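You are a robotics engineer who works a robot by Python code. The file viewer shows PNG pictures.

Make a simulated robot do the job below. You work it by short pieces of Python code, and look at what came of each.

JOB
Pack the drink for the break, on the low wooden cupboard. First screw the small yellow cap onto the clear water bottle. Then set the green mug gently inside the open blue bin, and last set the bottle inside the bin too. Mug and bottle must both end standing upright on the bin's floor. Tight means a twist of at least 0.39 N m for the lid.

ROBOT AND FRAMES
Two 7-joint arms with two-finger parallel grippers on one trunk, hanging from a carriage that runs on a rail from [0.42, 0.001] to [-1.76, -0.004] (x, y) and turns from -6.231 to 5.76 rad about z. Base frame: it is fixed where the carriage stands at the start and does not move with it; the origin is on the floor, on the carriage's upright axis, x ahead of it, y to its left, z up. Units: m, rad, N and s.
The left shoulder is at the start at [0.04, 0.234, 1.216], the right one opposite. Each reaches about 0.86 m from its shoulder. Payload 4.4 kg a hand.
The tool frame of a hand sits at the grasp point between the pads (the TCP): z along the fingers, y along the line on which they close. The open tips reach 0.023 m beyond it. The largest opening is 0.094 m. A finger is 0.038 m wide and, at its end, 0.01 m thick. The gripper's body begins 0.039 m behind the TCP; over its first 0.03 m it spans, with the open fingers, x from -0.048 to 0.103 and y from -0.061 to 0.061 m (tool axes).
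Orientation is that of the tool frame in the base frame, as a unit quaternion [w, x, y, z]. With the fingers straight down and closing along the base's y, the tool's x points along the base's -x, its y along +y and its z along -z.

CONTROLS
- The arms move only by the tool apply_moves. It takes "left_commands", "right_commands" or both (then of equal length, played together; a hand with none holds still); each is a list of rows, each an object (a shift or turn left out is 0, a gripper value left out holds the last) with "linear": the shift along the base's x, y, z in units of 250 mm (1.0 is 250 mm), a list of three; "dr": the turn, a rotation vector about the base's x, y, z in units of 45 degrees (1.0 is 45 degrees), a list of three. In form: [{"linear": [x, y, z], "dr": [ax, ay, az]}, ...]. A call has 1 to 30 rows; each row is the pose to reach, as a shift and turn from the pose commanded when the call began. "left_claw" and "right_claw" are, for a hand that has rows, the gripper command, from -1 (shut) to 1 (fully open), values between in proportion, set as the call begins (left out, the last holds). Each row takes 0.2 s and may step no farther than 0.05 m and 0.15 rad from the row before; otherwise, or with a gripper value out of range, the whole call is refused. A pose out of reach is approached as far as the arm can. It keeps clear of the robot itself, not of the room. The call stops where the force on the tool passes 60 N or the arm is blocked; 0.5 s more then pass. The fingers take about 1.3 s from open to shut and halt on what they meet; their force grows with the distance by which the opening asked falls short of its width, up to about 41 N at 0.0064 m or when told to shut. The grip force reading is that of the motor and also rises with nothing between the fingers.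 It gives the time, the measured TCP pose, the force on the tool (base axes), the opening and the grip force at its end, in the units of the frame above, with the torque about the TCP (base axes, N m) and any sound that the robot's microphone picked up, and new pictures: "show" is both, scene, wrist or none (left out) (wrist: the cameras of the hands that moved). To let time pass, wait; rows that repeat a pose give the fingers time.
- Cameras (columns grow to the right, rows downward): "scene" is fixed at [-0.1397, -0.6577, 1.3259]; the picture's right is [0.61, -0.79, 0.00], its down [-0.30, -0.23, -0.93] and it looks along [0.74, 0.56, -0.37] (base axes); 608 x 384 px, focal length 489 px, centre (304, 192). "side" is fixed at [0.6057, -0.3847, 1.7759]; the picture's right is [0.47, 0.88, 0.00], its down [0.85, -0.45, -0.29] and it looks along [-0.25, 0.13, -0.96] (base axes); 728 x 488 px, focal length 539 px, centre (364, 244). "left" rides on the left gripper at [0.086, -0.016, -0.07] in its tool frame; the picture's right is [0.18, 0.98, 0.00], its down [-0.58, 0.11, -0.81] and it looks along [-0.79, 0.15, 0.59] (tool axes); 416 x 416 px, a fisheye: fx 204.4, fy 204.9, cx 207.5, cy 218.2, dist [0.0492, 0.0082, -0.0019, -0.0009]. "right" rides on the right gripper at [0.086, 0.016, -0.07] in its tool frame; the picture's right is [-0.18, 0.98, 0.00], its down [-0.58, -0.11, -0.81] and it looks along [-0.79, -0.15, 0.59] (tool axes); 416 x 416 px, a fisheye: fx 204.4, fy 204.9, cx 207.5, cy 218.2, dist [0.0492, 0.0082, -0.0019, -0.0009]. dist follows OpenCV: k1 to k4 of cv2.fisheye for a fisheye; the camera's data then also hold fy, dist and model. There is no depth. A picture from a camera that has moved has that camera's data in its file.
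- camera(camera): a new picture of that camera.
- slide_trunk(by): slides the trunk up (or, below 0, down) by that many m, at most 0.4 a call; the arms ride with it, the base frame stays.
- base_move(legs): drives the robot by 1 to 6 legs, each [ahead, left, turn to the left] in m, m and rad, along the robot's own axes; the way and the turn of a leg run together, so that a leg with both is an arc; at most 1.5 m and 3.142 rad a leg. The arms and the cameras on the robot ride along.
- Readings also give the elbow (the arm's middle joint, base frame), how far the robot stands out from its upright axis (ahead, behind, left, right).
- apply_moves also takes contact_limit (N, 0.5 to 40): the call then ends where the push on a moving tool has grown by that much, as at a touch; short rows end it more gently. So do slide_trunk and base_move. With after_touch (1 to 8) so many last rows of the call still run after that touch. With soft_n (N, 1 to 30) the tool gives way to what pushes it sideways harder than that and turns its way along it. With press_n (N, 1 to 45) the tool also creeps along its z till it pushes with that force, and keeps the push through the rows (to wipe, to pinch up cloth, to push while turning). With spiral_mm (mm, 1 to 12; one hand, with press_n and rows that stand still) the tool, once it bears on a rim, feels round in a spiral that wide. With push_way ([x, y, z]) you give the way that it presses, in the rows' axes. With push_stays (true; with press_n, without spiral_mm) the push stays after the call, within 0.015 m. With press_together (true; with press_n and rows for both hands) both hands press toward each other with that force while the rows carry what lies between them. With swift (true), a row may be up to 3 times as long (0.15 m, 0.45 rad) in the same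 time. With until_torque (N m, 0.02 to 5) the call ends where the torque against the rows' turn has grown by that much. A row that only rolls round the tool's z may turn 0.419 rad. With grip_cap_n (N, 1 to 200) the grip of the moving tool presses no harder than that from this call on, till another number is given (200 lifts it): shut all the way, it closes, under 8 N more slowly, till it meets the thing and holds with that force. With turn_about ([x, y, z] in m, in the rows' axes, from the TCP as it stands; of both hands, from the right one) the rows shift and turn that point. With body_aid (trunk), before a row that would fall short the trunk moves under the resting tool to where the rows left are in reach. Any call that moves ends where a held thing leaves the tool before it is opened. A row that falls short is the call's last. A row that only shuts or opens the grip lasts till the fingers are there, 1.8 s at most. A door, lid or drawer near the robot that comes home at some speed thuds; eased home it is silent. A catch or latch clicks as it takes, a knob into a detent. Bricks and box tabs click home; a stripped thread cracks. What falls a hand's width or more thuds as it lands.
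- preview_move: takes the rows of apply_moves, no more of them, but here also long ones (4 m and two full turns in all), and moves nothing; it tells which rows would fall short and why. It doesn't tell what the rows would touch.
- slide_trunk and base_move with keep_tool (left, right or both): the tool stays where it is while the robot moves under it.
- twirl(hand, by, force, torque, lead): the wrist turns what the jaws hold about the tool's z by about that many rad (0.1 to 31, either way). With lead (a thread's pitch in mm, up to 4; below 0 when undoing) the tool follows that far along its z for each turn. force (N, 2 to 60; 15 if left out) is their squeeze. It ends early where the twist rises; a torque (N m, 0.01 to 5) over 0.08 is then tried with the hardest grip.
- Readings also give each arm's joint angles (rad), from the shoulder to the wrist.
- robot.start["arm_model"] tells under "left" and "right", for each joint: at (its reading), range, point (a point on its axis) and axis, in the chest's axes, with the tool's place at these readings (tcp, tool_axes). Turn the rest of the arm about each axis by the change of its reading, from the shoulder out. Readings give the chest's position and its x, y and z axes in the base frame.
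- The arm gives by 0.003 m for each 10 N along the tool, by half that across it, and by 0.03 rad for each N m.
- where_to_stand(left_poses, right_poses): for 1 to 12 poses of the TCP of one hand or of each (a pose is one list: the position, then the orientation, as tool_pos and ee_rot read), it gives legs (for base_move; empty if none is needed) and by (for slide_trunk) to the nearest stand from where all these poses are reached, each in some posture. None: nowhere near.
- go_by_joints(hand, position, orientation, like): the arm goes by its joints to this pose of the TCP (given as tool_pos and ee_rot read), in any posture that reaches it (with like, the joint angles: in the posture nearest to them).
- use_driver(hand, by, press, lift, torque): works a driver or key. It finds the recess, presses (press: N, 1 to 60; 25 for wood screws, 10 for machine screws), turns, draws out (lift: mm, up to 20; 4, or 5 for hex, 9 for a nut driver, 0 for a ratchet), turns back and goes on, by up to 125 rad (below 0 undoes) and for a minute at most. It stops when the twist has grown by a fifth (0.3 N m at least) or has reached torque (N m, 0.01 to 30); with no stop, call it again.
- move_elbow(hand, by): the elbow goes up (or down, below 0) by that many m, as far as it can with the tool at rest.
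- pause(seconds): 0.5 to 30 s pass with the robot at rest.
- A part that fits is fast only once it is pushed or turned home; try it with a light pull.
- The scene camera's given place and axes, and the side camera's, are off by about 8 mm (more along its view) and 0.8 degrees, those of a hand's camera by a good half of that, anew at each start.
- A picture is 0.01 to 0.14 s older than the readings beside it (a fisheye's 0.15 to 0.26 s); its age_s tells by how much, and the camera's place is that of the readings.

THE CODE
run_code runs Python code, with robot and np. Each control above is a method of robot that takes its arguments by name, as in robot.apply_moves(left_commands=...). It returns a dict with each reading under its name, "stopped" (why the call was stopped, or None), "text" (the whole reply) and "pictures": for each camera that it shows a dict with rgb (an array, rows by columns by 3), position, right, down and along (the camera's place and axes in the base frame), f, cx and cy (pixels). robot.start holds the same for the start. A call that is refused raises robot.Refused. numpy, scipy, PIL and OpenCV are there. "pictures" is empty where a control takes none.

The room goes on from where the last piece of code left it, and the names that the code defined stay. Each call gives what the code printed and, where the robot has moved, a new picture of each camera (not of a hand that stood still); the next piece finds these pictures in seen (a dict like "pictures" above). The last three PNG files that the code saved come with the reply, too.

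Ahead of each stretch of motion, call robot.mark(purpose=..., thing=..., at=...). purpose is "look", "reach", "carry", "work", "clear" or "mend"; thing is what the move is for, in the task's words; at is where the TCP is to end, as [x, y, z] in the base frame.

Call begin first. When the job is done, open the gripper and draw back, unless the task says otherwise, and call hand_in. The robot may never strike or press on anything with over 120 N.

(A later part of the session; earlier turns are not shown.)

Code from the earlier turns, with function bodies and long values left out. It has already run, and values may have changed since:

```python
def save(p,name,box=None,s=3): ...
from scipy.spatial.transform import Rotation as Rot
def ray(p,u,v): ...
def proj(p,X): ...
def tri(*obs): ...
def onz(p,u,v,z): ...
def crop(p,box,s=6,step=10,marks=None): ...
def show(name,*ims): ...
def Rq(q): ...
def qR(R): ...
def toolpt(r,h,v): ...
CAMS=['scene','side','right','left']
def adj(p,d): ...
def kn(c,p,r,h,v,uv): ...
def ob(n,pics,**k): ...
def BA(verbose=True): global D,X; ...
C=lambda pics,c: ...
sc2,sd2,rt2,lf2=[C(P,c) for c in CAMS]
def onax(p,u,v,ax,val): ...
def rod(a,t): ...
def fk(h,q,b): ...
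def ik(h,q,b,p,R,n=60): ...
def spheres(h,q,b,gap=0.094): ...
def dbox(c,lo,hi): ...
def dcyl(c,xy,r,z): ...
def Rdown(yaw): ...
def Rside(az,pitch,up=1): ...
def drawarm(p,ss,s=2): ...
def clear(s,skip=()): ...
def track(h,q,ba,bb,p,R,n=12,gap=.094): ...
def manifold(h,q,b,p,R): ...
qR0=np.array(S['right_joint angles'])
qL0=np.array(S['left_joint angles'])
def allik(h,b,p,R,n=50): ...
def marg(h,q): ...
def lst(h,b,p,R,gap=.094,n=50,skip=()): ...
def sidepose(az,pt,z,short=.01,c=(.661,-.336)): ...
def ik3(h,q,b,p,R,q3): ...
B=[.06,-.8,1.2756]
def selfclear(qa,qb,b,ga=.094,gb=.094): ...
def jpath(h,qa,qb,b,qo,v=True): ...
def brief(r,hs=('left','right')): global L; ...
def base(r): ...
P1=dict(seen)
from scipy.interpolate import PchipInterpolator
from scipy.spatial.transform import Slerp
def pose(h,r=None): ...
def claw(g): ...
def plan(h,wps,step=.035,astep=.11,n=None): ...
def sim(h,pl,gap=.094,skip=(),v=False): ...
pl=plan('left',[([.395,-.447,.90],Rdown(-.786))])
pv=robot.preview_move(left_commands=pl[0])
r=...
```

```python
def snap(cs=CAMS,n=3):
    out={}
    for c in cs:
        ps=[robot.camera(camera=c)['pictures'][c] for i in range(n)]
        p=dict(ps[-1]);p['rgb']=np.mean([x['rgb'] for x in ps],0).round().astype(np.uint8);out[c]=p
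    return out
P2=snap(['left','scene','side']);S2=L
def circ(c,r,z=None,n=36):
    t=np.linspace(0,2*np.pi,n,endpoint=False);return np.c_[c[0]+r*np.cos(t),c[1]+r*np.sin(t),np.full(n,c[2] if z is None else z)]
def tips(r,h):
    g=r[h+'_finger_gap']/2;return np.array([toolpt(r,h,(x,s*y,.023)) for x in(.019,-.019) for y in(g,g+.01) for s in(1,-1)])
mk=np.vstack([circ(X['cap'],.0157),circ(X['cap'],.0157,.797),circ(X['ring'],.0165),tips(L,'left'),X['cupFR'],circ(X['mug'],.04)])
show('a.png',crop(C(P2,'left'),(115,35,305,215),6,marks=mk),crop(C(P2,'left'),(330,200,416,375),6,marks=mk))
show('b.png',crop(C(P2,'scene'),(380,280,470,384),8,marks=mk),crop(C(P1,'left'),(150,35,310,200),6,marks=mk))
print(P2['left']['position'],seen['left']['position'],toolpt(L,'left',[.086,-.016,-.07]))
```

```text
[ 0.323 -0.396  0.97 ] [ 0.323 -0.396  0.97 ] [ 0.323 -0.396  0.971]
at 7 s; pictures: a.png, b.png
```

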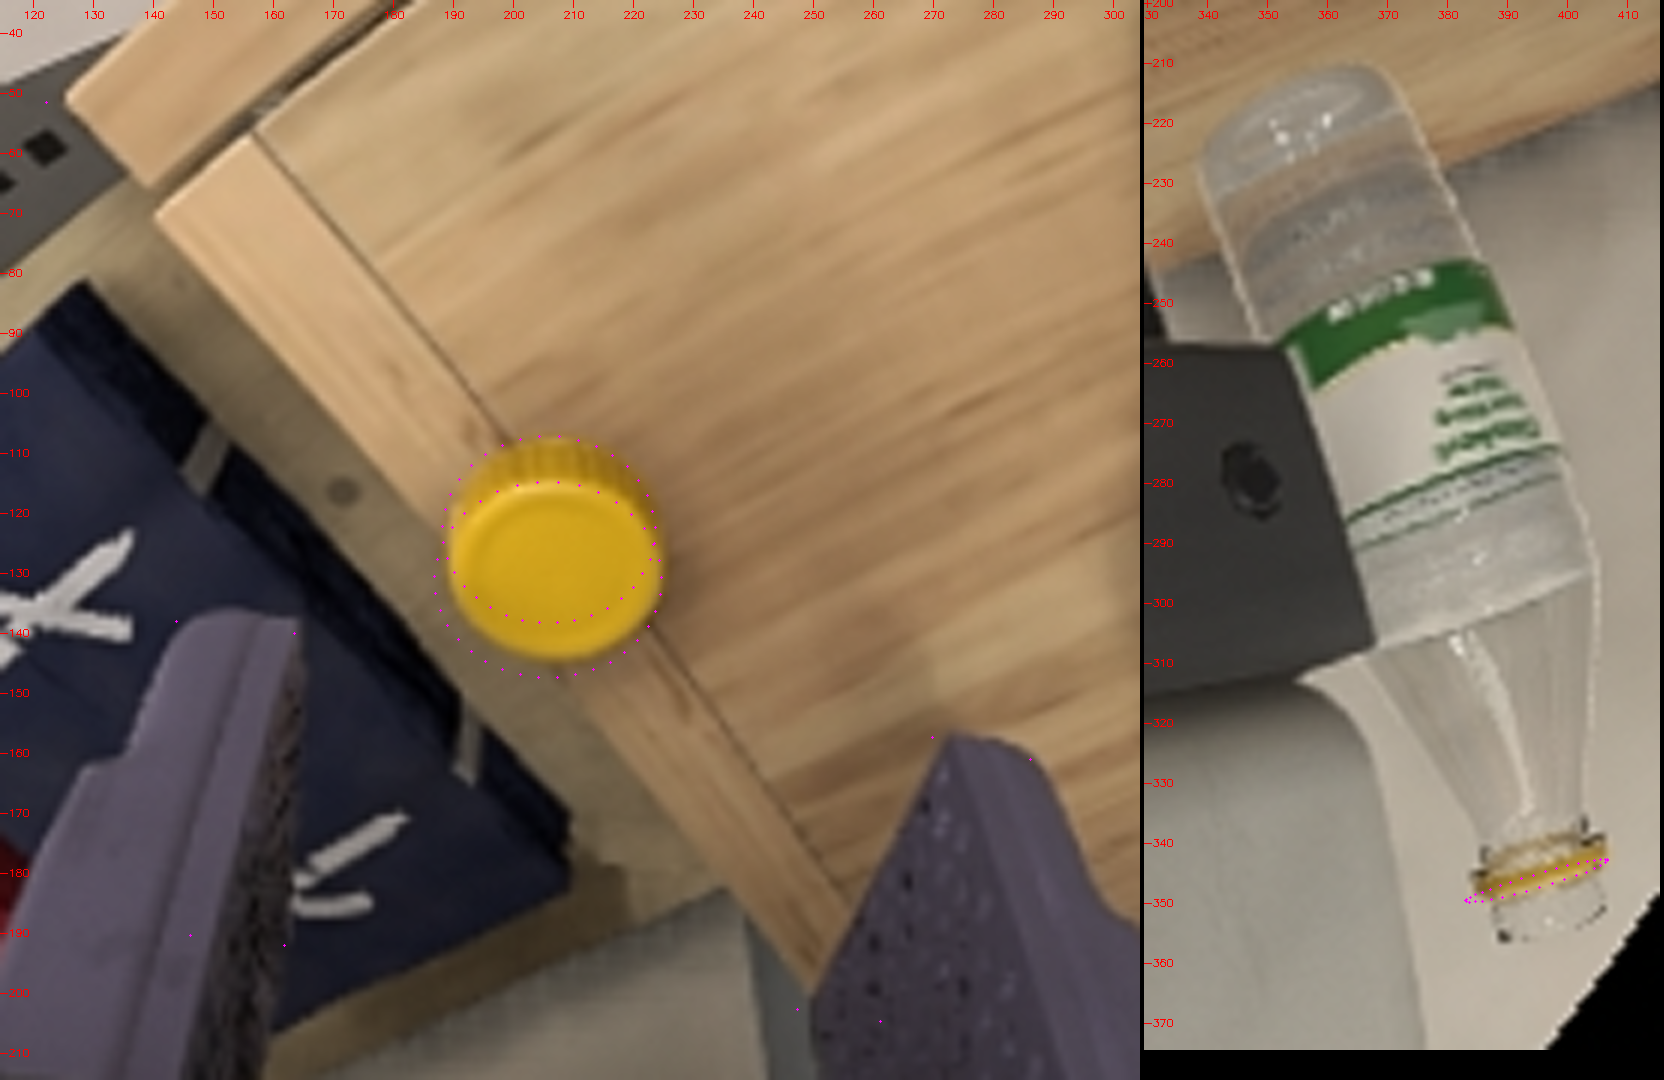

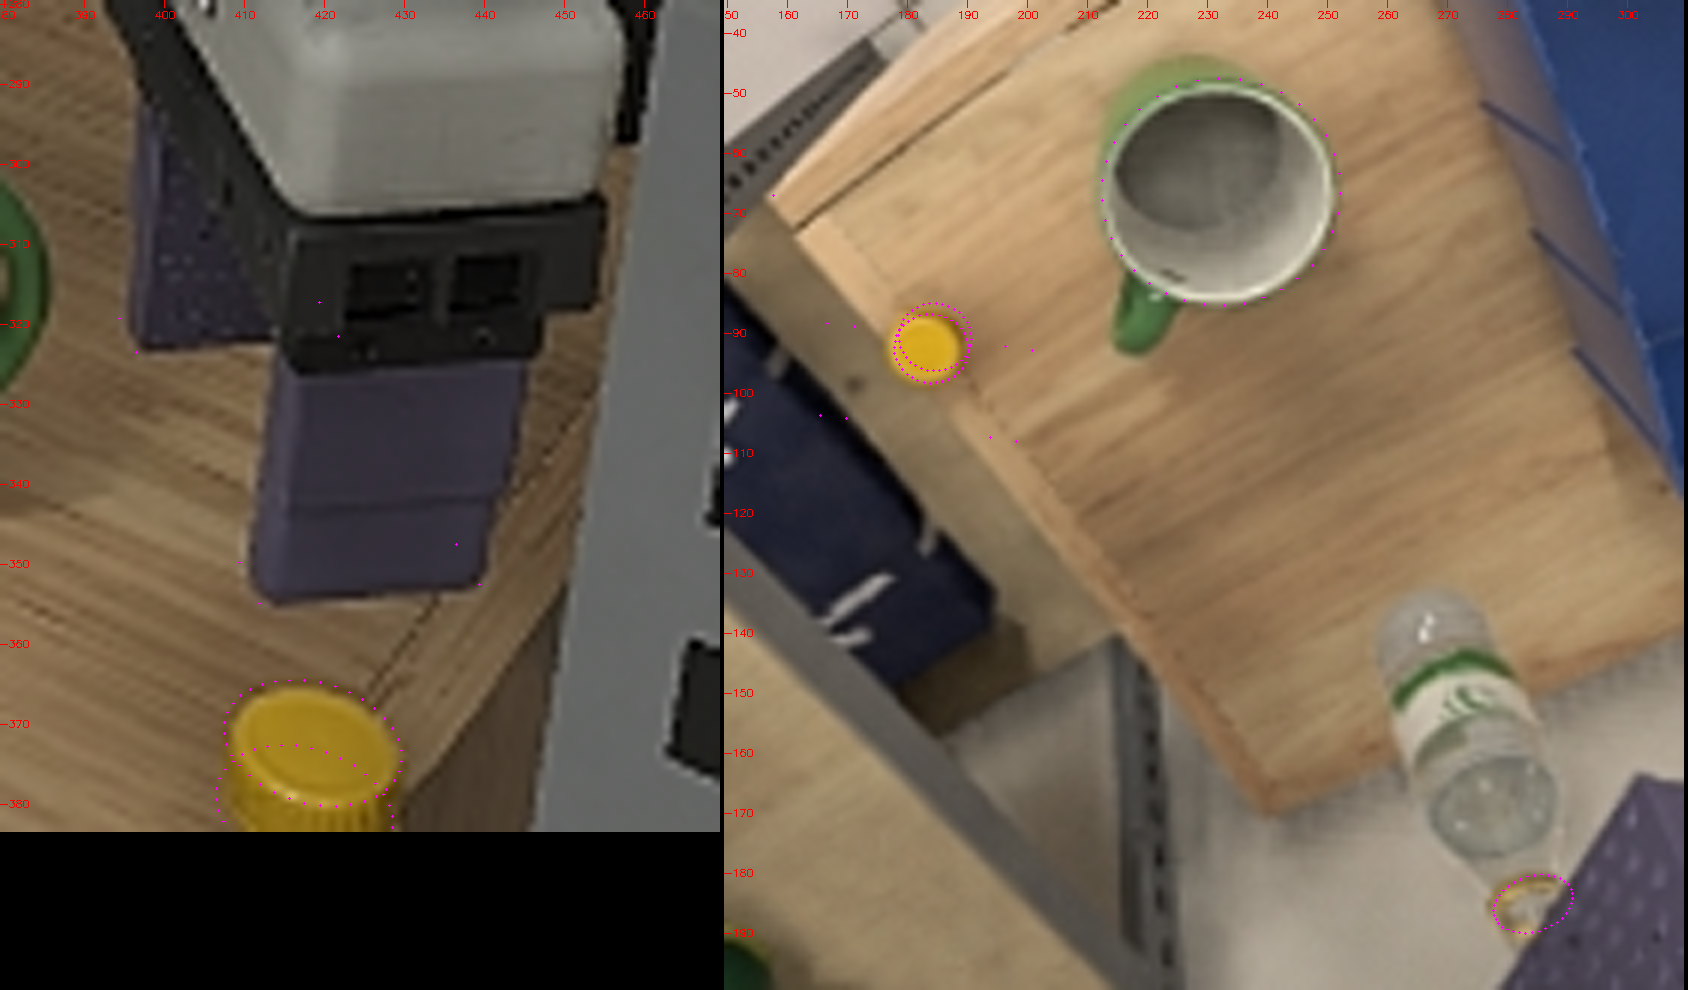

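```python
ob('cap',P2,left=(206.7,129.4));ob('cap',P1,left=(183,92.6));ob('mug',P1,left=(231.8,66.8));ob('cupFR',P2,left=(125,50.7));ob('cupFR',P1,left=(156.3,67.3));ob('ring',P2,left=(395.3,344.7));ob('mouth',P2,left=(397.5,353.8))
np.set_printoptions(precision=4)
BA(False)
g=[X['cap'][0],X['cap'][1],.8225]
pl=plan('left',[([g[0],g[1],.85],Rdown(-.786)),(g,None)],step=.014);sim('left',pl,.056)
r=robot.apply_moves(left_commands=pl[0]);brief(r,['left'])
P3=snap(['left','scene']);S3=L
mk=np.vstack([circ(X['cap'],.0152),circ(X['cap'],.0152,.797),tips(L,'left')])
show('a.png',crop(C(P3,'left'),(115,85,305,265),6,marks=mk),crop(C(P3,'scene'),(380,280,470,384),6,marks=mk))
```

```text
scene [-0.0063 -0.0001  0.0007 -0.0167  0.0055 -0.0053]
side [-0.0012  0.     -0.0042 -0.0026  0.0009 -0.0028]
right [ 0.0026 -0.0057 -0.0085  0.0043  0.0035  0.0116]
left [-0.0033  0.0022  0.0104  0.0028  0.0014  0.0004]
cap [ 0.3998 -0.4527  0.8099] 
ring [ 0.6612 -0.3352  0.9958] 
mouth [ 0.6621 -0.3345  1.009 ] 
mug [ 0.3918 -0.3147  0.8924] 
bBR [ 0.5665 -0.214   0.9221] 
bBL [ 0.5766 -0.0657  0.9221] 
bFL [ 0.3443 -0.0535  0.9245] 
bFR [ 0.334  -0.1994  0.9224] 
bFRb [ 0.3402 -0.1932  0.7963] 
flBL [ 0.5622 -0.0743  0.813 ] 
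cupFR [ 0.3092 -0.4669  0.7909] 
cupFL [0.3084 0.3307 0.794 ] 
gap [ 0.3091 -0.0677  0.7947] 
jarlid [0.5498 0.224  0.9722] 
h1 [ 0.2695 -0.1146  0.7507] 
h2 [ 0.2693 -0.0208  0.7493] 
left 7 rows; worst (0.003, 'cup', 27) err 0.0002 end q [ 1.1075 -0.1191 -1.686   0.7781  1.2715 -1.2121  0.9878]
t 9.1 stopped None base [0.0585, 0.0007, -0.795] [0.0602, -0.0001, 1.2772]
left [0.4006, -0.4539, 0.8219] z [-0.0008 -0.0018 -1.    ] yaw -0.786 F [-2.6, 1.8, 6.0] T [0.05, -0.11, 0.07] gap 0.0559 0.3 q [1.103, -0.141, -1.682, 0.738, 1.274, -1.21, 0.962] elb [0.427, -0.1519, 1.1097] (0.015, 'shelf', 16)
["left joints allow a turn about the tool's z of: [3.84, -2.094]"]
at 9 s; pictures: scene, left, side, a.png
```

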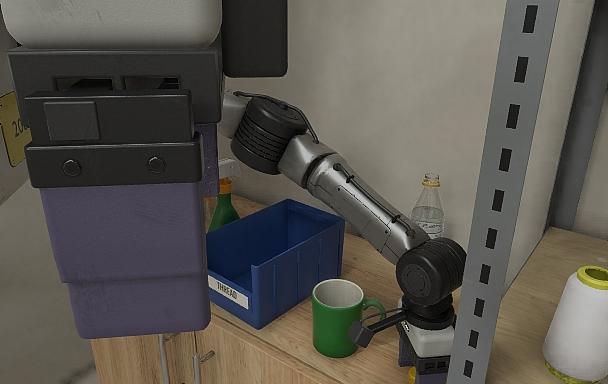

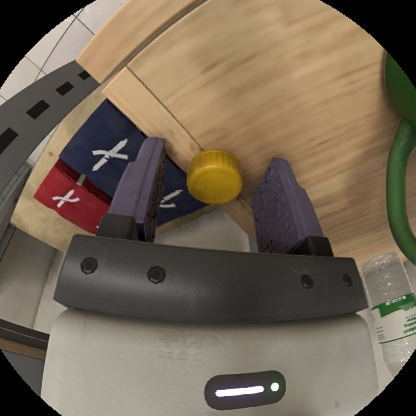

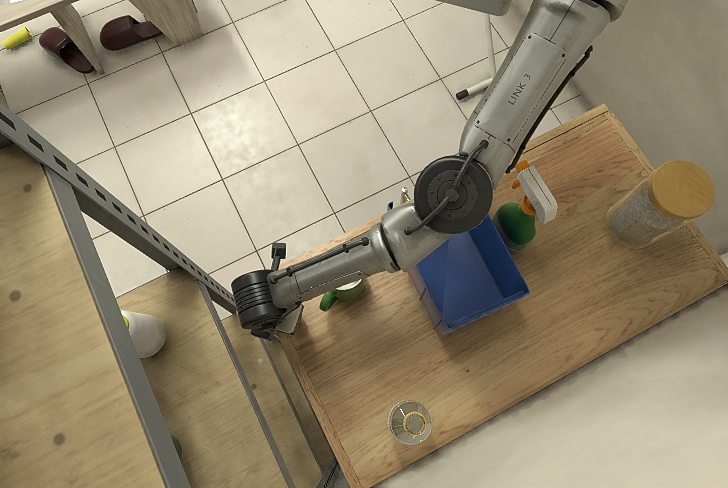

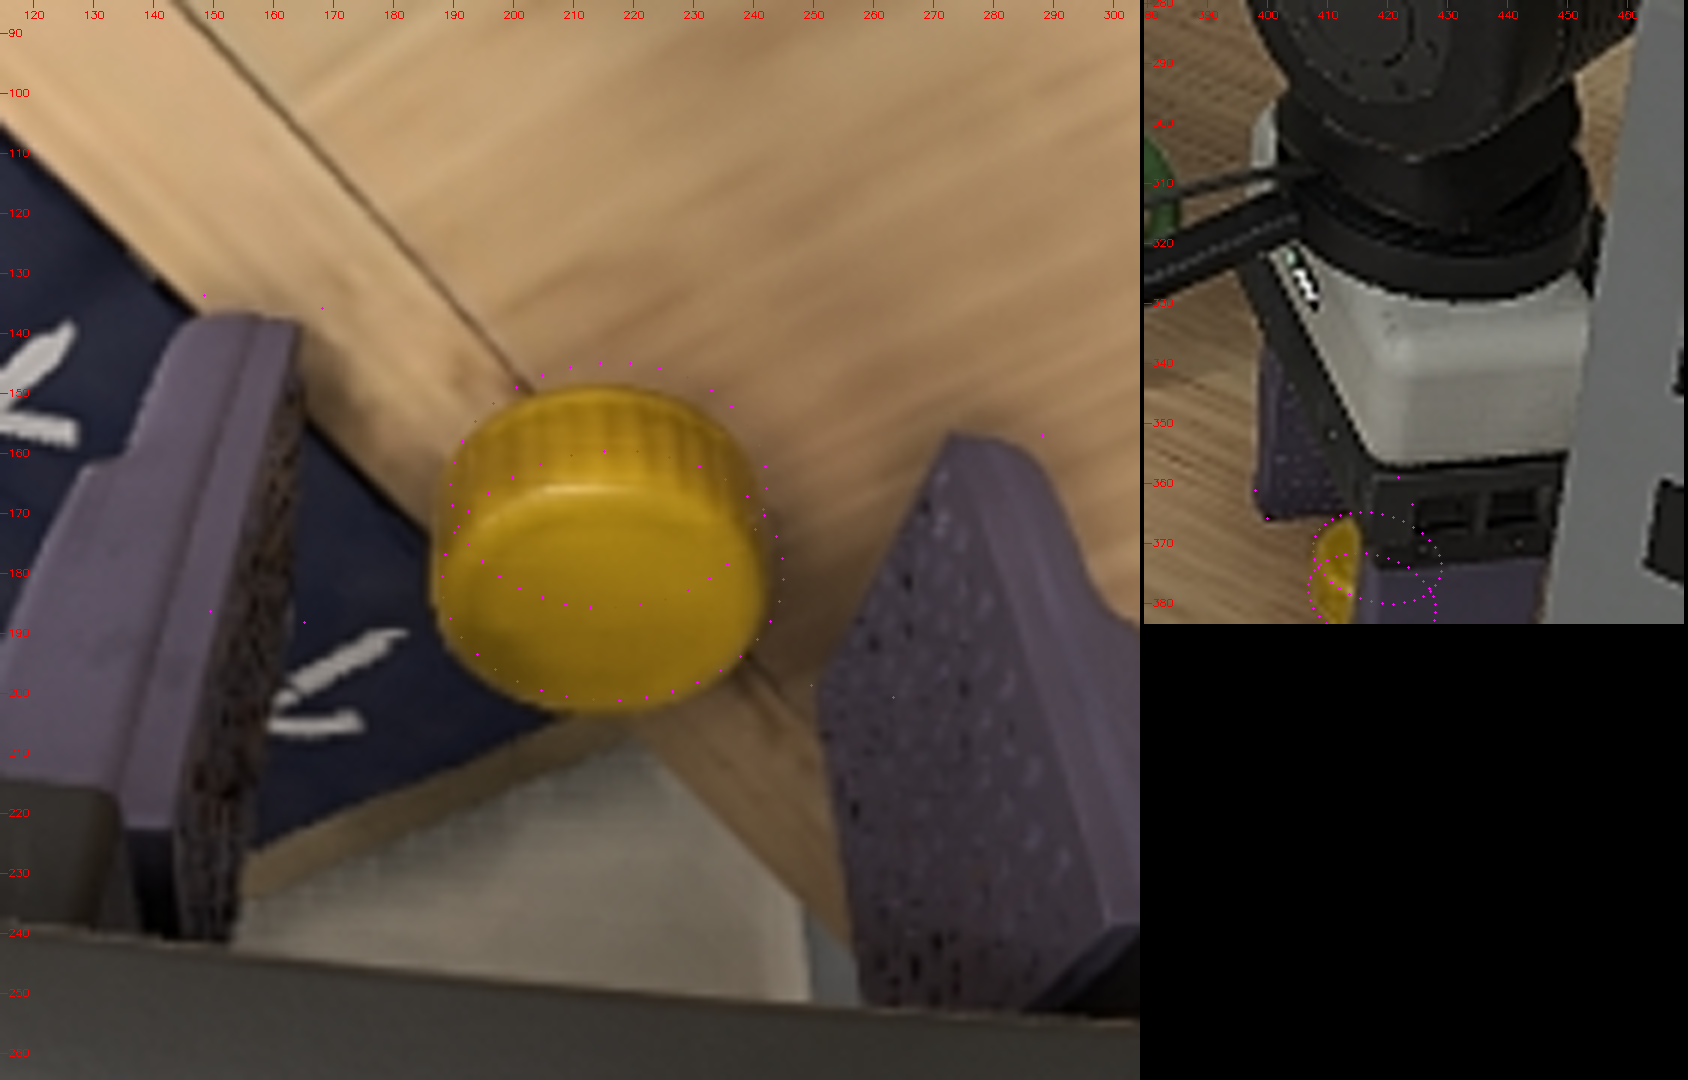

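```python
def row(d=(0,0,0),w=(0,0,0)): return {'linear':(np.array(d,float)/.25).tolist(),'dr':(np.array(w,float)/(np.pi/4)).tolist()}
r=robot.apply_moves(left_commands=[row([-.0007,.0007,.0035])]*4,left_claw=-1,grip_cap_n=15);brief(r,['left'])
P4=snap(['left']);S4=L
show('a.png',crop(C(P4,'left'),(135,105,295,255),7))
```

```text
t 10.4 stopped None base [0.0585, 0.0007, -0.795] [0.0602, -0.0001, 1.2771]
left [0.3995, -0.4527, 0.8247] z [-0.0008 -0.0018 -1.    ] yaw -0.786 F [0.0, 0.8, 0.5] T [0.0, 0.04, 0.0] gap 0.041 0.1 q [1.105, -0.134, -1.681, 0.759, 1.269, -1.215, 0.974] elb [0.4271, -0.153, 1.109] (0.016, 'shelf', 16)
["left joints allow a turn about the tool's z of: [4.014, -2.094]"]
at 11 s; pictures: scene, left, side, a.png
```

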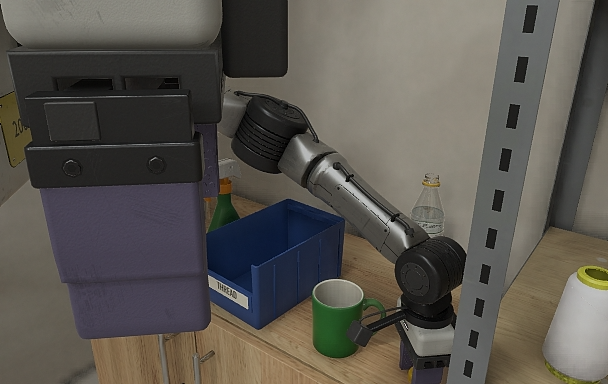

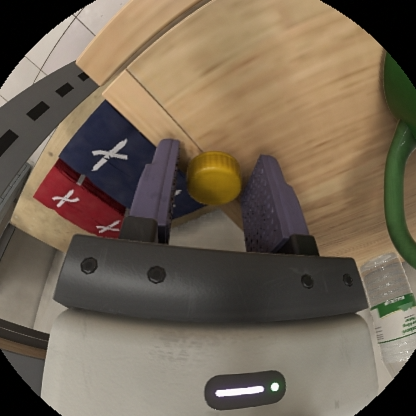

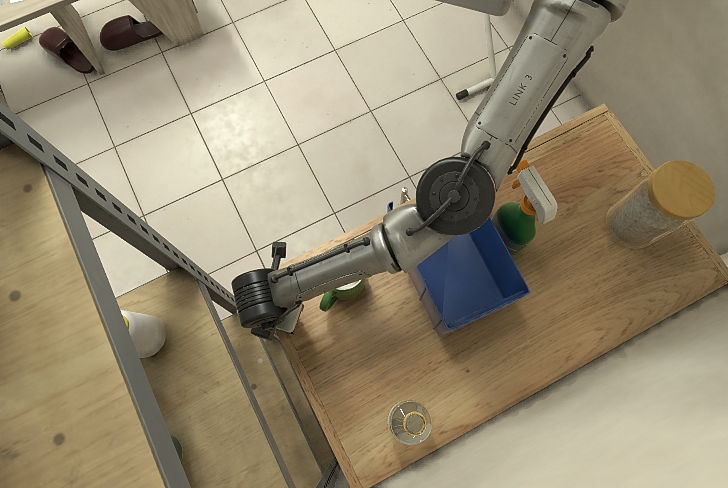

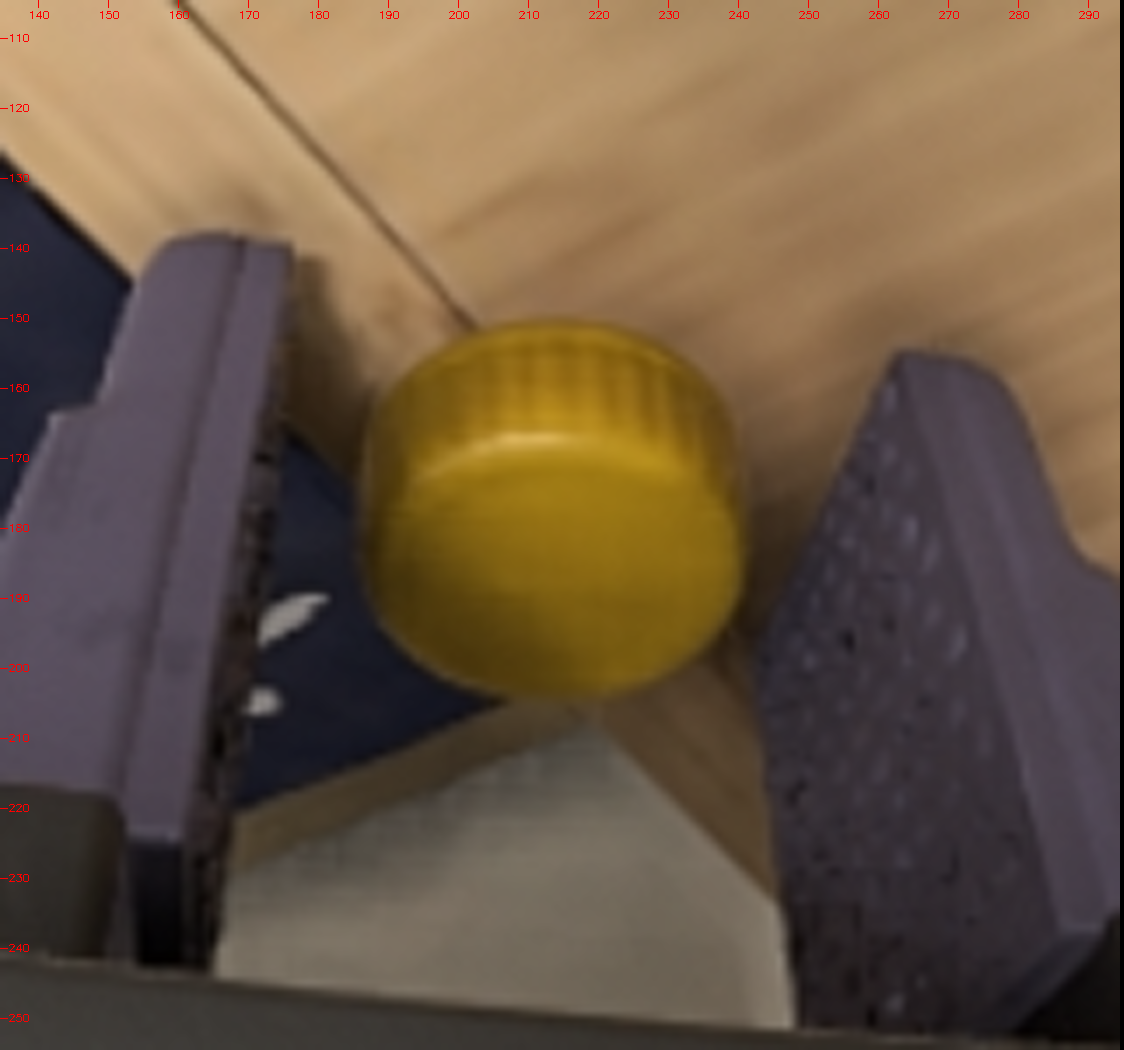

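```python
r=robot.camera(camera='left');print(r['text']);
show('a.png',crop(r['pictures']['left'],(135,105,295,255),6))
```

```text
taken
at 11 s; pictures: a.png
```

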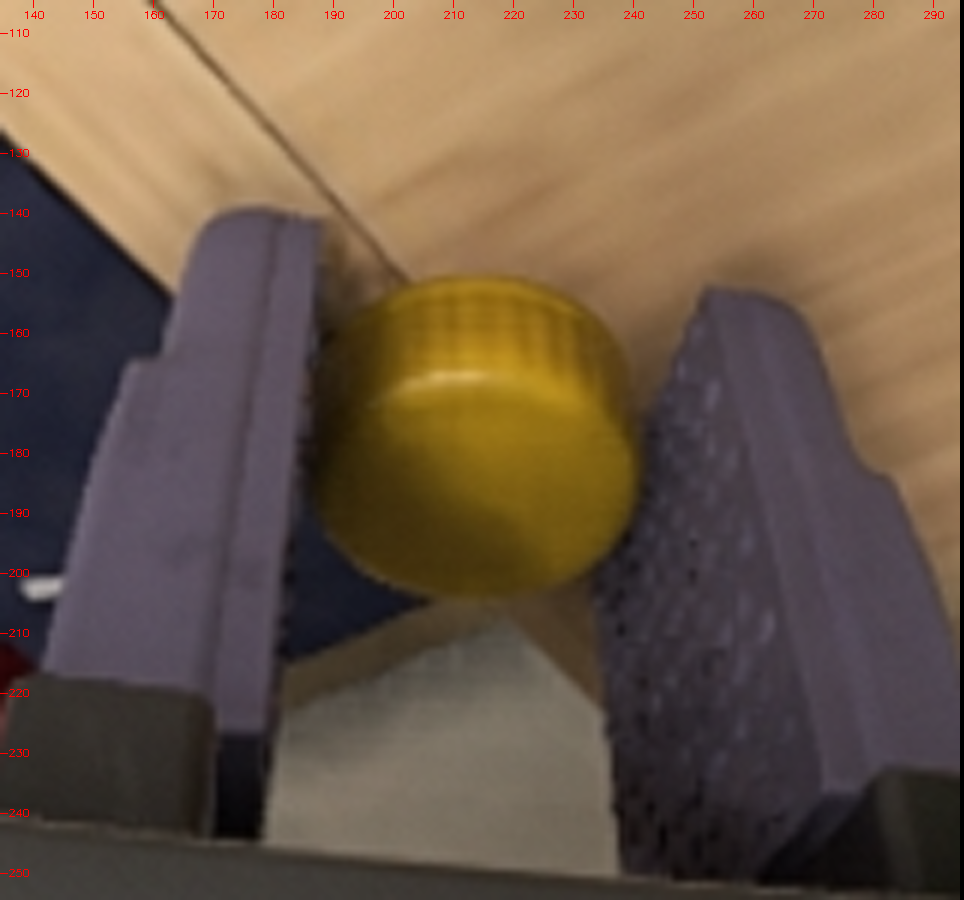

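```python
P4=snap(['left'])
np.set_printoptions(precision=3)
pl=plan('left',[([.401,-.449,.87],None),([.47,-.39,1.02],Rdown(.1)),([.655,-.335,1.11],Rdown(1.2))],astep=.125);sim('left',pl,.03,skip=('cup',))
pv=robot.preview_move(left_commands=pl[0]);print(pv['text'])
if 'every row' in pv['text']:
    robot.mark(purpose='carry',thing='small yellow cap',at=[.655,-.335,1.11])
    r=robot.apply_moves(left_commands=pl[0]);brief(r)
b=base(L);qL=np.array(L['left_joint angles']);qR=np.array(L['right_joint angles'])
pj,Rj=[.30,-.37,1.06],Rside(0,.6,-1)
qj,e=ik3('right',[.8,.5,-1.2,2,.3,-.8,.3],b,pj,Rj,-1.25);print(qj,e,marg('right',qj));jpath('right',qR,qj,b,qL)
```

```text
left 20 rows; worst (0.019, 'wall', 19) err 0.0 end q [ 1.46   0.464 -1.372  1.179  1.422 -1.669  2.692]
every row is in reach
t 15.8 stopped None base [0.0585, 0.0007, -0.795] [0.0595, -0.0003, 1.276]
left [0.6552, -0.3353, 1.1119] z [-0.009  0.003 -1.   ] yaw 1.198 F [-0.6, 0.5, 0.0] T [0.02, 0.02, 0.03] gap 0.0309 12.9 q [1.475, 0.447, -1.391, 1.154, 1.445, -1.665, 2.679] elb [0.597, -0.0168, 1.25] (0.024, 'wall', 16)
right [-0.0358, -0.5028, 1.2504] z [ 0.  0. -1.] yaw -0.789 F [0.2, -0.3, 0.4] T [-0.01, -0.01, 0.01] gap 0.094 0.0 q [0.384, 2.143, -0.26, 2.32, 2.082, -1.347, 0.504] elb [-0.3384, -0.3862, 1.4665] (0.263, 'shelf', 16)
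["left joints allow a turn about the tool's z of: [5.585, -0.349]"]
[ 0.897  0.854 -1.25   2.359  0.502 -0.943  0.767] 0.00013378513056343716 0.15
   [-0.04  -0.502  1.249] z [-0.002 -0.    -1.   ] elb [-0.339 -0.384  1.469] (0.263, 'shelf', 16) 0.349
   [-0.032 -0.524  1.204] z [ 0.086 -0.044 -0.995] elb [-0.352 -0.412  1.414] (0.254, 'shelf', 26) 0.349
   [-0.01  -0.538  1.16 ] z [ 0.176 -0.083 -0.981] elb [-0.352 -0.439  1.357] (0.231, 'shelf', 26) 0.349
   [ 0.027 -0.541  1.119] z [ 0.273 -0.114 -0.955] elb [-0.338 -0.464  1.302] (0.196, 'shelf', 26) 0.349
   [ 0.075 -0.532  1.085] z [ 0.379 -0.135 -0.916] elb [-0.312 -0.487  1.251] (0.152, 'shelf', 26) 0.349
   [ 0.131 -0.512  1.062] z [ 0.493 -0.14  -0.859] elb [-0.275 -0.506  1.205] (0.11, 'shelf', 26) 0.349
   [ 0.191 -0.478  1.05 ] z [ 0.611 -0.123 -0.782] elb [-0.229 -0.52   1.167] (0.074, 'shelf', 32) 0.349
   [ 0.249 -0.43   1.05 ] z [ 0.726 -0.079 -0.684] elb [-0.175 -0.528  1.137] (0.035, 'shelf', 32) 0.312
   [ 0.3  -0.37  1.06] z [ 0.825 -0.    -0.564] elb [-0.116 -0.531  1.116] (0.094, 'shelf', 32) 0.265
at 16 s; pictures: scene, left, side
```

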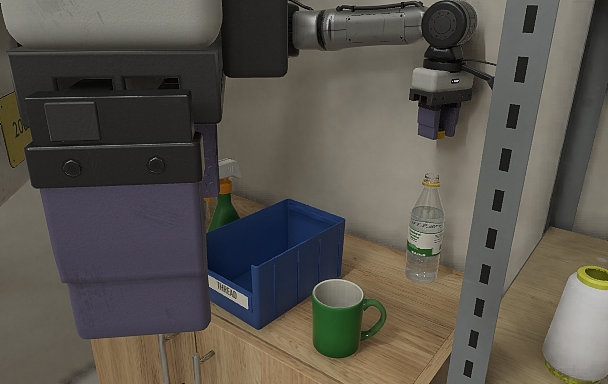

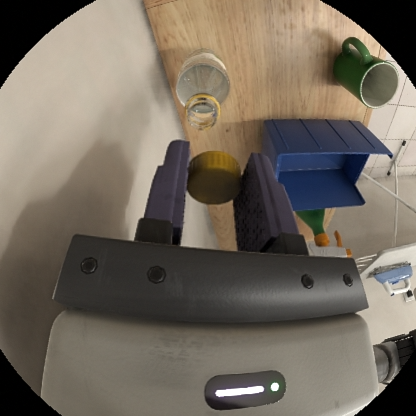

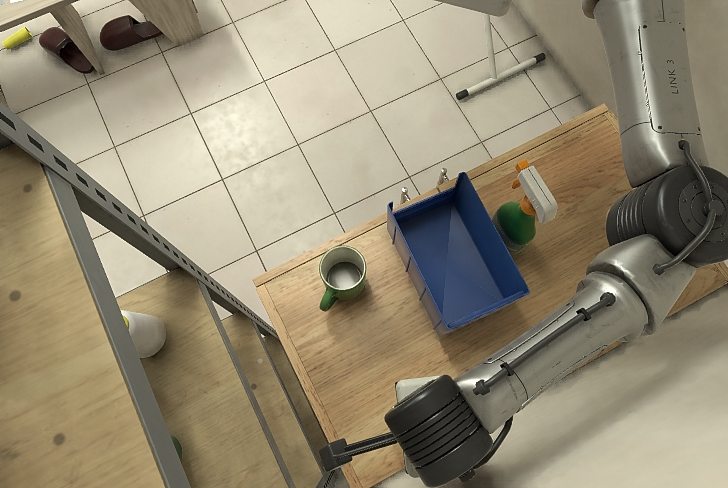

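```python
P5=snap(['left','scene','side']);S5=L
for pj in([.30,-.37,1.06],[.28,-.36,1.04],[.26,-.375,1.04],[.27,-.35,1.03]):
    qj,e=ik3('right',[.8,.5,-1.2,2,.3,-.8,.3],b,pj,Rj,-1.25)
    print(pj,qj,marg('right',qj),min(clear(spheres('right',qR+(qj-qR)*f,b)) for f in np.linspace(0,1,60)))
pj=[.28,-.36,1.04];qj,e=ik3('right',[.8,.5,-1.2,2,.3,-.8,.3],b,pj,Rj,-1.25)
if min(clear(spheres('right',qR+(qj-qR)*f,b)) for f in np.linspace(0,1,60))[0]>.035 and e<1e-3:
    def quat(R):
        q=Rot.from_matrix(R).as_quat();return [float(q[3]),float(q[0]),float(q[1]),float(q[2])]
    robot.mark(purpose='reach',thing='clear water bottle',at=[.65,-.334,.903])
    r=robot.go_by_joints(hand='right',position=pj,orientation=quat(Rj),like=qj.tolist());brief(r)
mk=np.vstack([circ(X['ring'],.0165),circ(X['mouth'],.0125),circ(X['ring'],.032,.8)])
show('a.png',crop(C(P5,'left'),(150,35,280,215),6,marks=mk),crop(C(P5,'scene'),(400,80,480,200),8,marks=tips(S5,'left')))
```

```text
[0.3, -0.37, 1.06] [ 0.897  0.854 -1.25   2.359  0.502 -0.943  0.767] 0.15 (0.033, 'shelf', 32)
[0.28, -0.36, 1.04] [ 0.811  0.885 -1.25   2.397  0.418 -0.929  0.778] 0.12 (0.05, 'shelf', 32)
[0.26, -0.375, 1.04] [ 0.807  0.972 -1.25   2.414  0.439 -0.861  0.767] 0.1 (0.054, 'shelf', 32)
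[0.27, -0.35, 1.03] [ 0.759  0.89  -1.25   2.421  0.362 -0.935  0.788] 0.09 (0.062, 'shelf', 32)
Traceback (most recent call last):
  File "code20", line 11, in <module>
    r=robot.go_by_joints(hand='right',position=pj,orientation=quat(Rj),like=qj.tolist());brief(r)
Refused: it found no way there; nothing moved
at 16 s; pictures: scene, side
```

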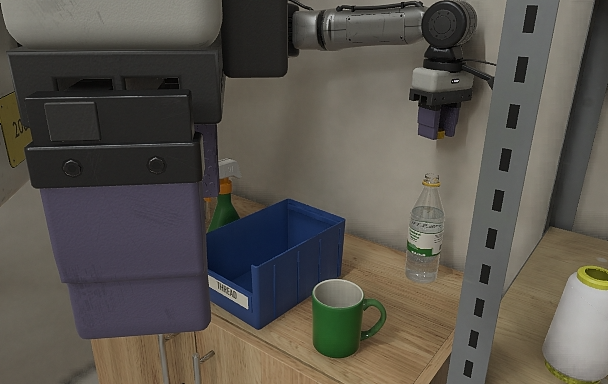

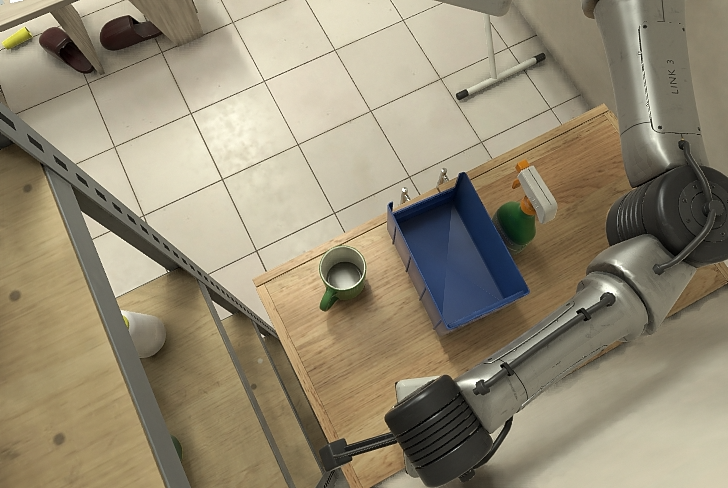

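```python
ph,Rh=sidepose(-.1,.4,.903,.011)
pl=plan('right',[([.14,-.44,1.08],Rside(-.3,.9,-1)),([.30,-.37,1.04],Rj)]);qs=sim('right',pl,v=True)
print(fk('right',qs[-1],b)[2][3])
print(robot.preview_move(right_commands=pl[0])['text'])
for pj,R_,q3 in(([.33,-.36,1.04],Rj,-1.25),([.30,-.38,1.0],Rj,-1.25),([.2,-.42,1.0],Rside(0,.7,-1),-1.25),([.24,-.40,1.0],Rside(0,.9,-1),-1.25),([.16,-.45,1.03],Rside(0.1,.9,-1),-1.2)):
    qj,e=ik3('right',[.8,.5,-1.2,2,.3,-.8,.3],b,pj,R_,q3)
    print(pj,qj,marg('right',qj),min(clear(spheres('right',qR+(qj-qR)*f,b)) for f in np.linspace(0,1,60)))
mk=np.vstack([circ(X['ring'],.0165),circ(X['mouth'],.0125),circ(X['ring'],.032,.8)])
show('a.png',crop(C(P5,'left'),(150,35,280,215),6,marks=mk),crop(C(P5,'scene'),(400,80,480,200),8,marks=tips(S5,'left')))
```

```text
[-0.026 -0.5    1.234] [ 0.351  2.106 -0.243  2.354  2.024 -1.283  0.529] (0.253, 'shelf', 26)
   [-0.012 -0.496  1.214] [ 0.327  2.067 -0.25   2.401  1.938 -1.204  0.561] (0.242, 'shelf', 26)
   [ 0.004 -0.49   1.192] [ 0.28   2.019 -0.246  2.449  1.823 -1.119  0.609] (0.229, 'shelf', 26)
   [ 0.023 -0.484  1.168] [ 0.199  1.96  -0.217  2.496  1.672 -1.042  0.676] (0.214, 'shelf', 26)
   [ 0.045 -0.476  1.145] [ 0.044  1.88  -0.117  2.513  1.51  -0.994  0.732] (0.196, 'shelf', 26)
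   [ 0.069 -0.467  1.124] [-0.244  1.807  0.11   2.513  1.34  -0.956  0.778] (0.175, 'shelf', 26)
   [ 0.095 -0.457  1.104] [-0.572  1.837  0.336  2.513  1.134 -0.847  0.878] (0.158, 'shelf', 26)
   [ 0.122 -0.447  1.088] [-0.836  1.897  0.504  2.513  0.881 -0.768  1.031] (0.137, 'shelf', 32)
   [ 0.149 -0.436  1.076] [-1.04   1.964  0.635  2.513  0.641 -0.745  1.19 ] (0.108, 'shelf', 32)
   [ 0.178 -0.425  1.065] [-1.152  2.057  0.689  2.513  0.439 -0.745  1.358] (0.087, 'shelf', 32)
   [ 0.206 -0.412  1.056] [-1.152  2.211  0.621  2.496  0.203 -0.735  1.613] (0.074, 'shelf', 32)
   [ 0.234 -0.4    1.049] [-1.152  2.368  0.567  2.453  0.005 -0.737  1.846] (0.068, 'shelf', 32)
   [ 0.259 -0.389  1.044] [-1.151  2.507  0.53   2.41  -0.146 -0.759  2.039] (0.074, 'shelf', 32)
   [ 0.282 -0.378  1.041] [-1.152  2.566  0.536  2.374 -0.213 -0.745  2.112] (0.081, 'shelf', 32)
   [ 0.3  -0.37  1.04] [-1.152  2.566  0.565  2.352 -0.232 -0.703  2.11 ] (0.084, 'shelf', 31)
right 15 rows; worst (0.068, 'shelf', 32) err 0.0209 end q [-1.152  2.566  0.565  2.352 -0.232 -0.703  2.11 ]
[-0.001 -0.544  1.383]
right hand would fall short: row 5, 6, 7, 8, 9, 10, 11, 12, 13, 14, 15 (row 5: joint 4 at its end (1 is at the shoulder); short by 0.023 m and 0.07 rad; another posture of the arm reaches the last pose; with body_aid the robot looks for a place from which the rows are in reach)
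[0.33, -0.36, 1.04] [ 0.86   0.751 -1.25   2.274  0.453 -0.957  0.749] 0.24 (0.019, 'shelf', 32)
[0.3, -0.38, 1.0] [ 0.757  0.851 -1.25   2.253  0.399 -0.816  0.715] 0.26 (0.024, 'shelf', 32)
[0.2, -0.42, 1.0] [ 0.728  1.176 -1.25   2.37   0.562 -0.685  0.616] 0.14 (0.068, 'shelf', 32)
[0.24, -0.4, 1.0] [ 0.837  0.974 -1.25   2.331  0.734 -1.034  0.572] 0.18 (0.056, 'shelf', 32)
[0.16, -0.45, 1.03] [ 0.848  1.303 -1.2    2.371  1.073 -0.811  0.216] 0.14 (0.086, 'shelf', 32)
at 16 s; pictures: scene, side, a.png
```

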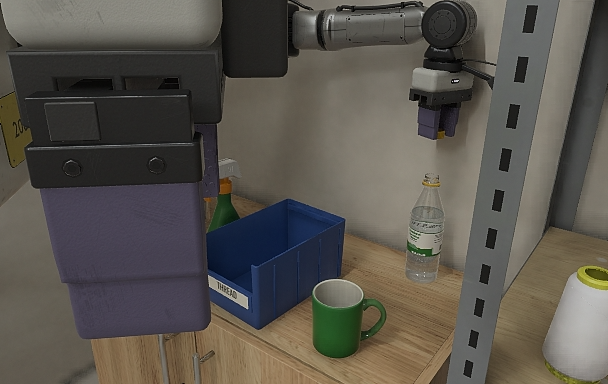

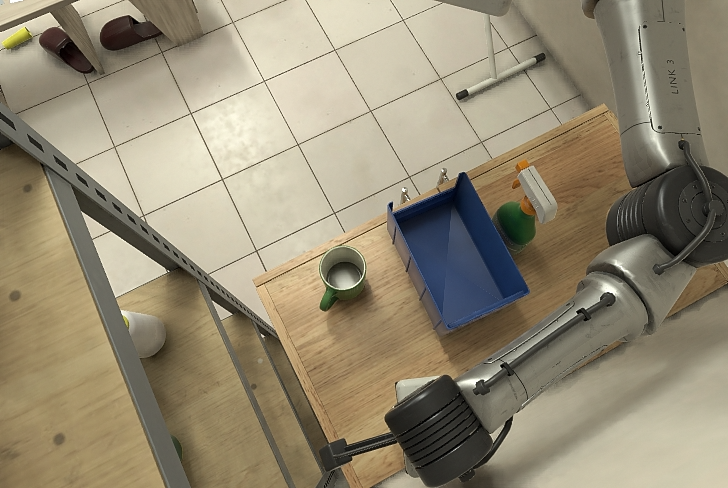

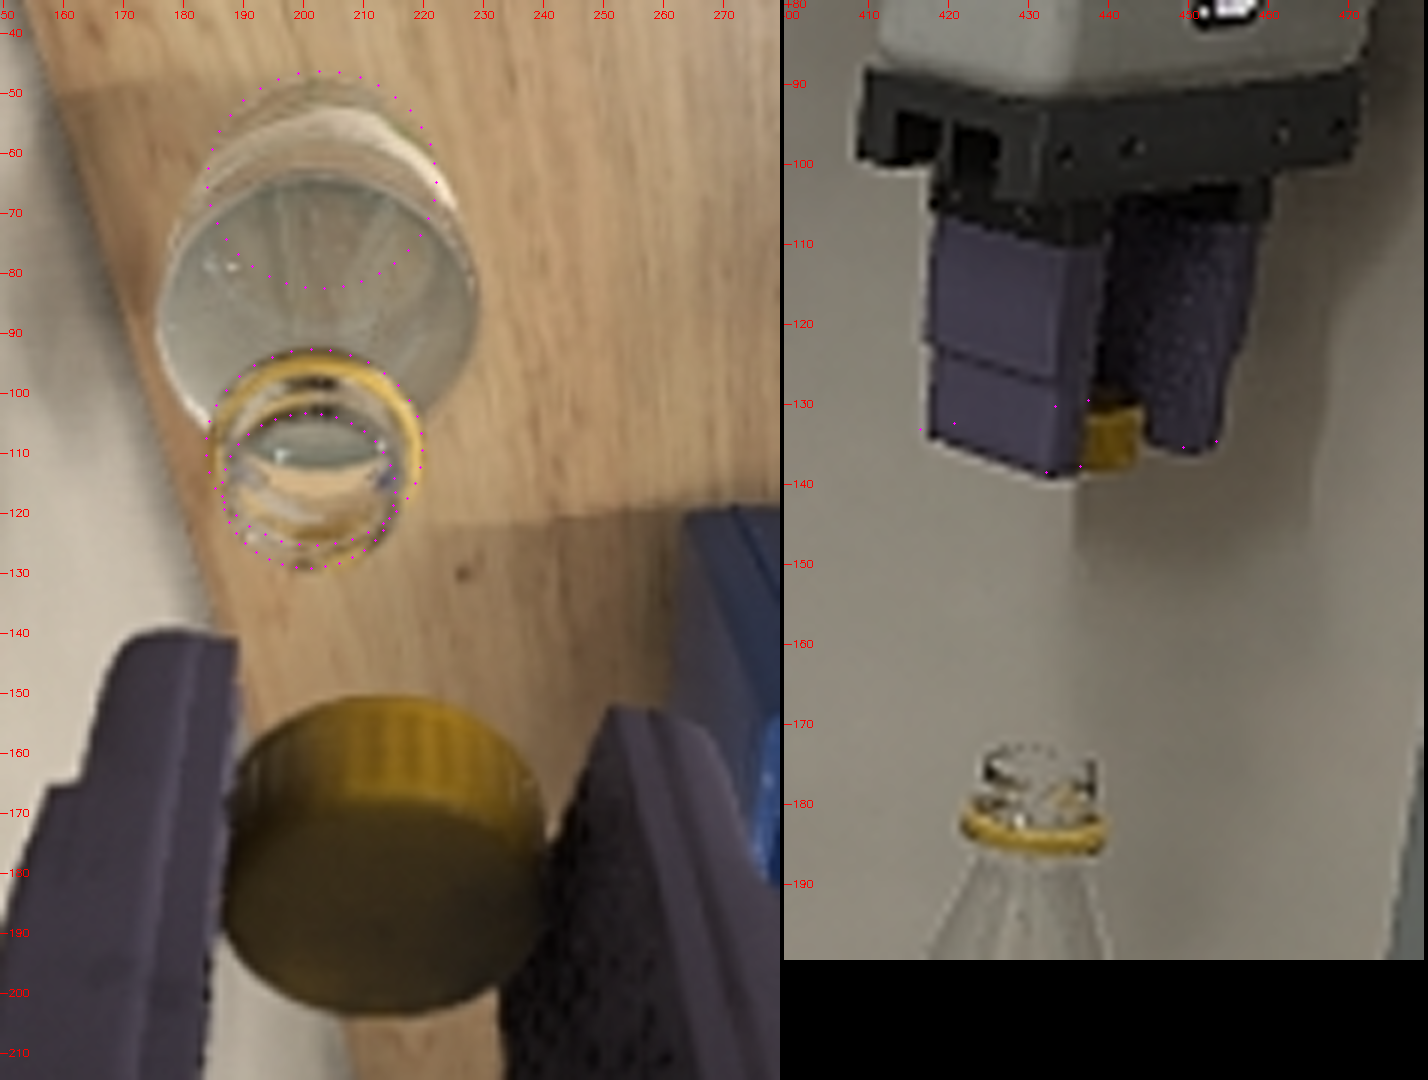

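```python
def quat(R):
    q=Rot.from_matrix(R).as_quat();return [float(q[3]),float(q[0]),float(q[1]),float(q[2])]
robot.mark(purpose='reach',thing='clear water bottle',at=[.65,-.334,.903])
for pj,R_,q3 in(([.24,-.40,1.0],Rside(0,.9,-1),-1.25),([.2,-.43,1.0],Rside(0.1,.9,-1),-1.25),([.16,-.48,1.02],Rside(0.15,.9,-1),-1.2),([.12,-.52,1.04],Rside(0.15,.9,-1),-1.1)):
    qj,e=ik3('right',[.8,.5,-1.2,2,.3,-.8,.3],b,pj,R_,q3)
    c=min(clear(spheres('right',qR+(qj-qR)*f,b)) for f in np.linspace(0,1,60));print(pj,qj,marg('right',qj),c)
    if c[0]<.04 or e>1e-3: continue
    try:
        r=robot.go_by_joints(hand='right',position=pj,orientation=quat(R_),like=qj.tolist());brief(r);break
    except robot.Refused as ex: print(ex)
```

```text
[0.24, -0.4, 1.0] [ 0.837  0.974 -1.25   2.331  0.734 -1.034  0.572] 0.18 (0.056, 'shelf', 32)
t 18.9 stopped None base [0.0585, 0.0007, -0.795] [0.0595, -0.0003, 1.2756]
left [0.655, -0.3356, 1.1115] z [-0.009  0.003 -1.   ] yaw 1.197 F [-0.2, 0.0, -0.6] T [-0.01, -0.01, -0.03] gap 0.0309 11.9 q [1.487, 0.449, -1.412, 1.154, 1.461, -1.655, 2.679] elb [0.5966, -0.0156, 1.249] (0.024, 'wall', 16)
right [0.24, -0.3995, 1.0006] z [ 0.618 -0.008 -0.786] yaw -0.005 F [0.1, 0.2, -0.2] T [0.01, 0.01, 0.0] gap 0.094 0.1 q [0.829, 0.979, -1.243, 2.34, 0.723, -1.044, 0.581] elb [-0.1596, -0.5286, 1.1292] (0.134, 'shelf', 16)
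at 19 s; pictures: scene, right, side
```

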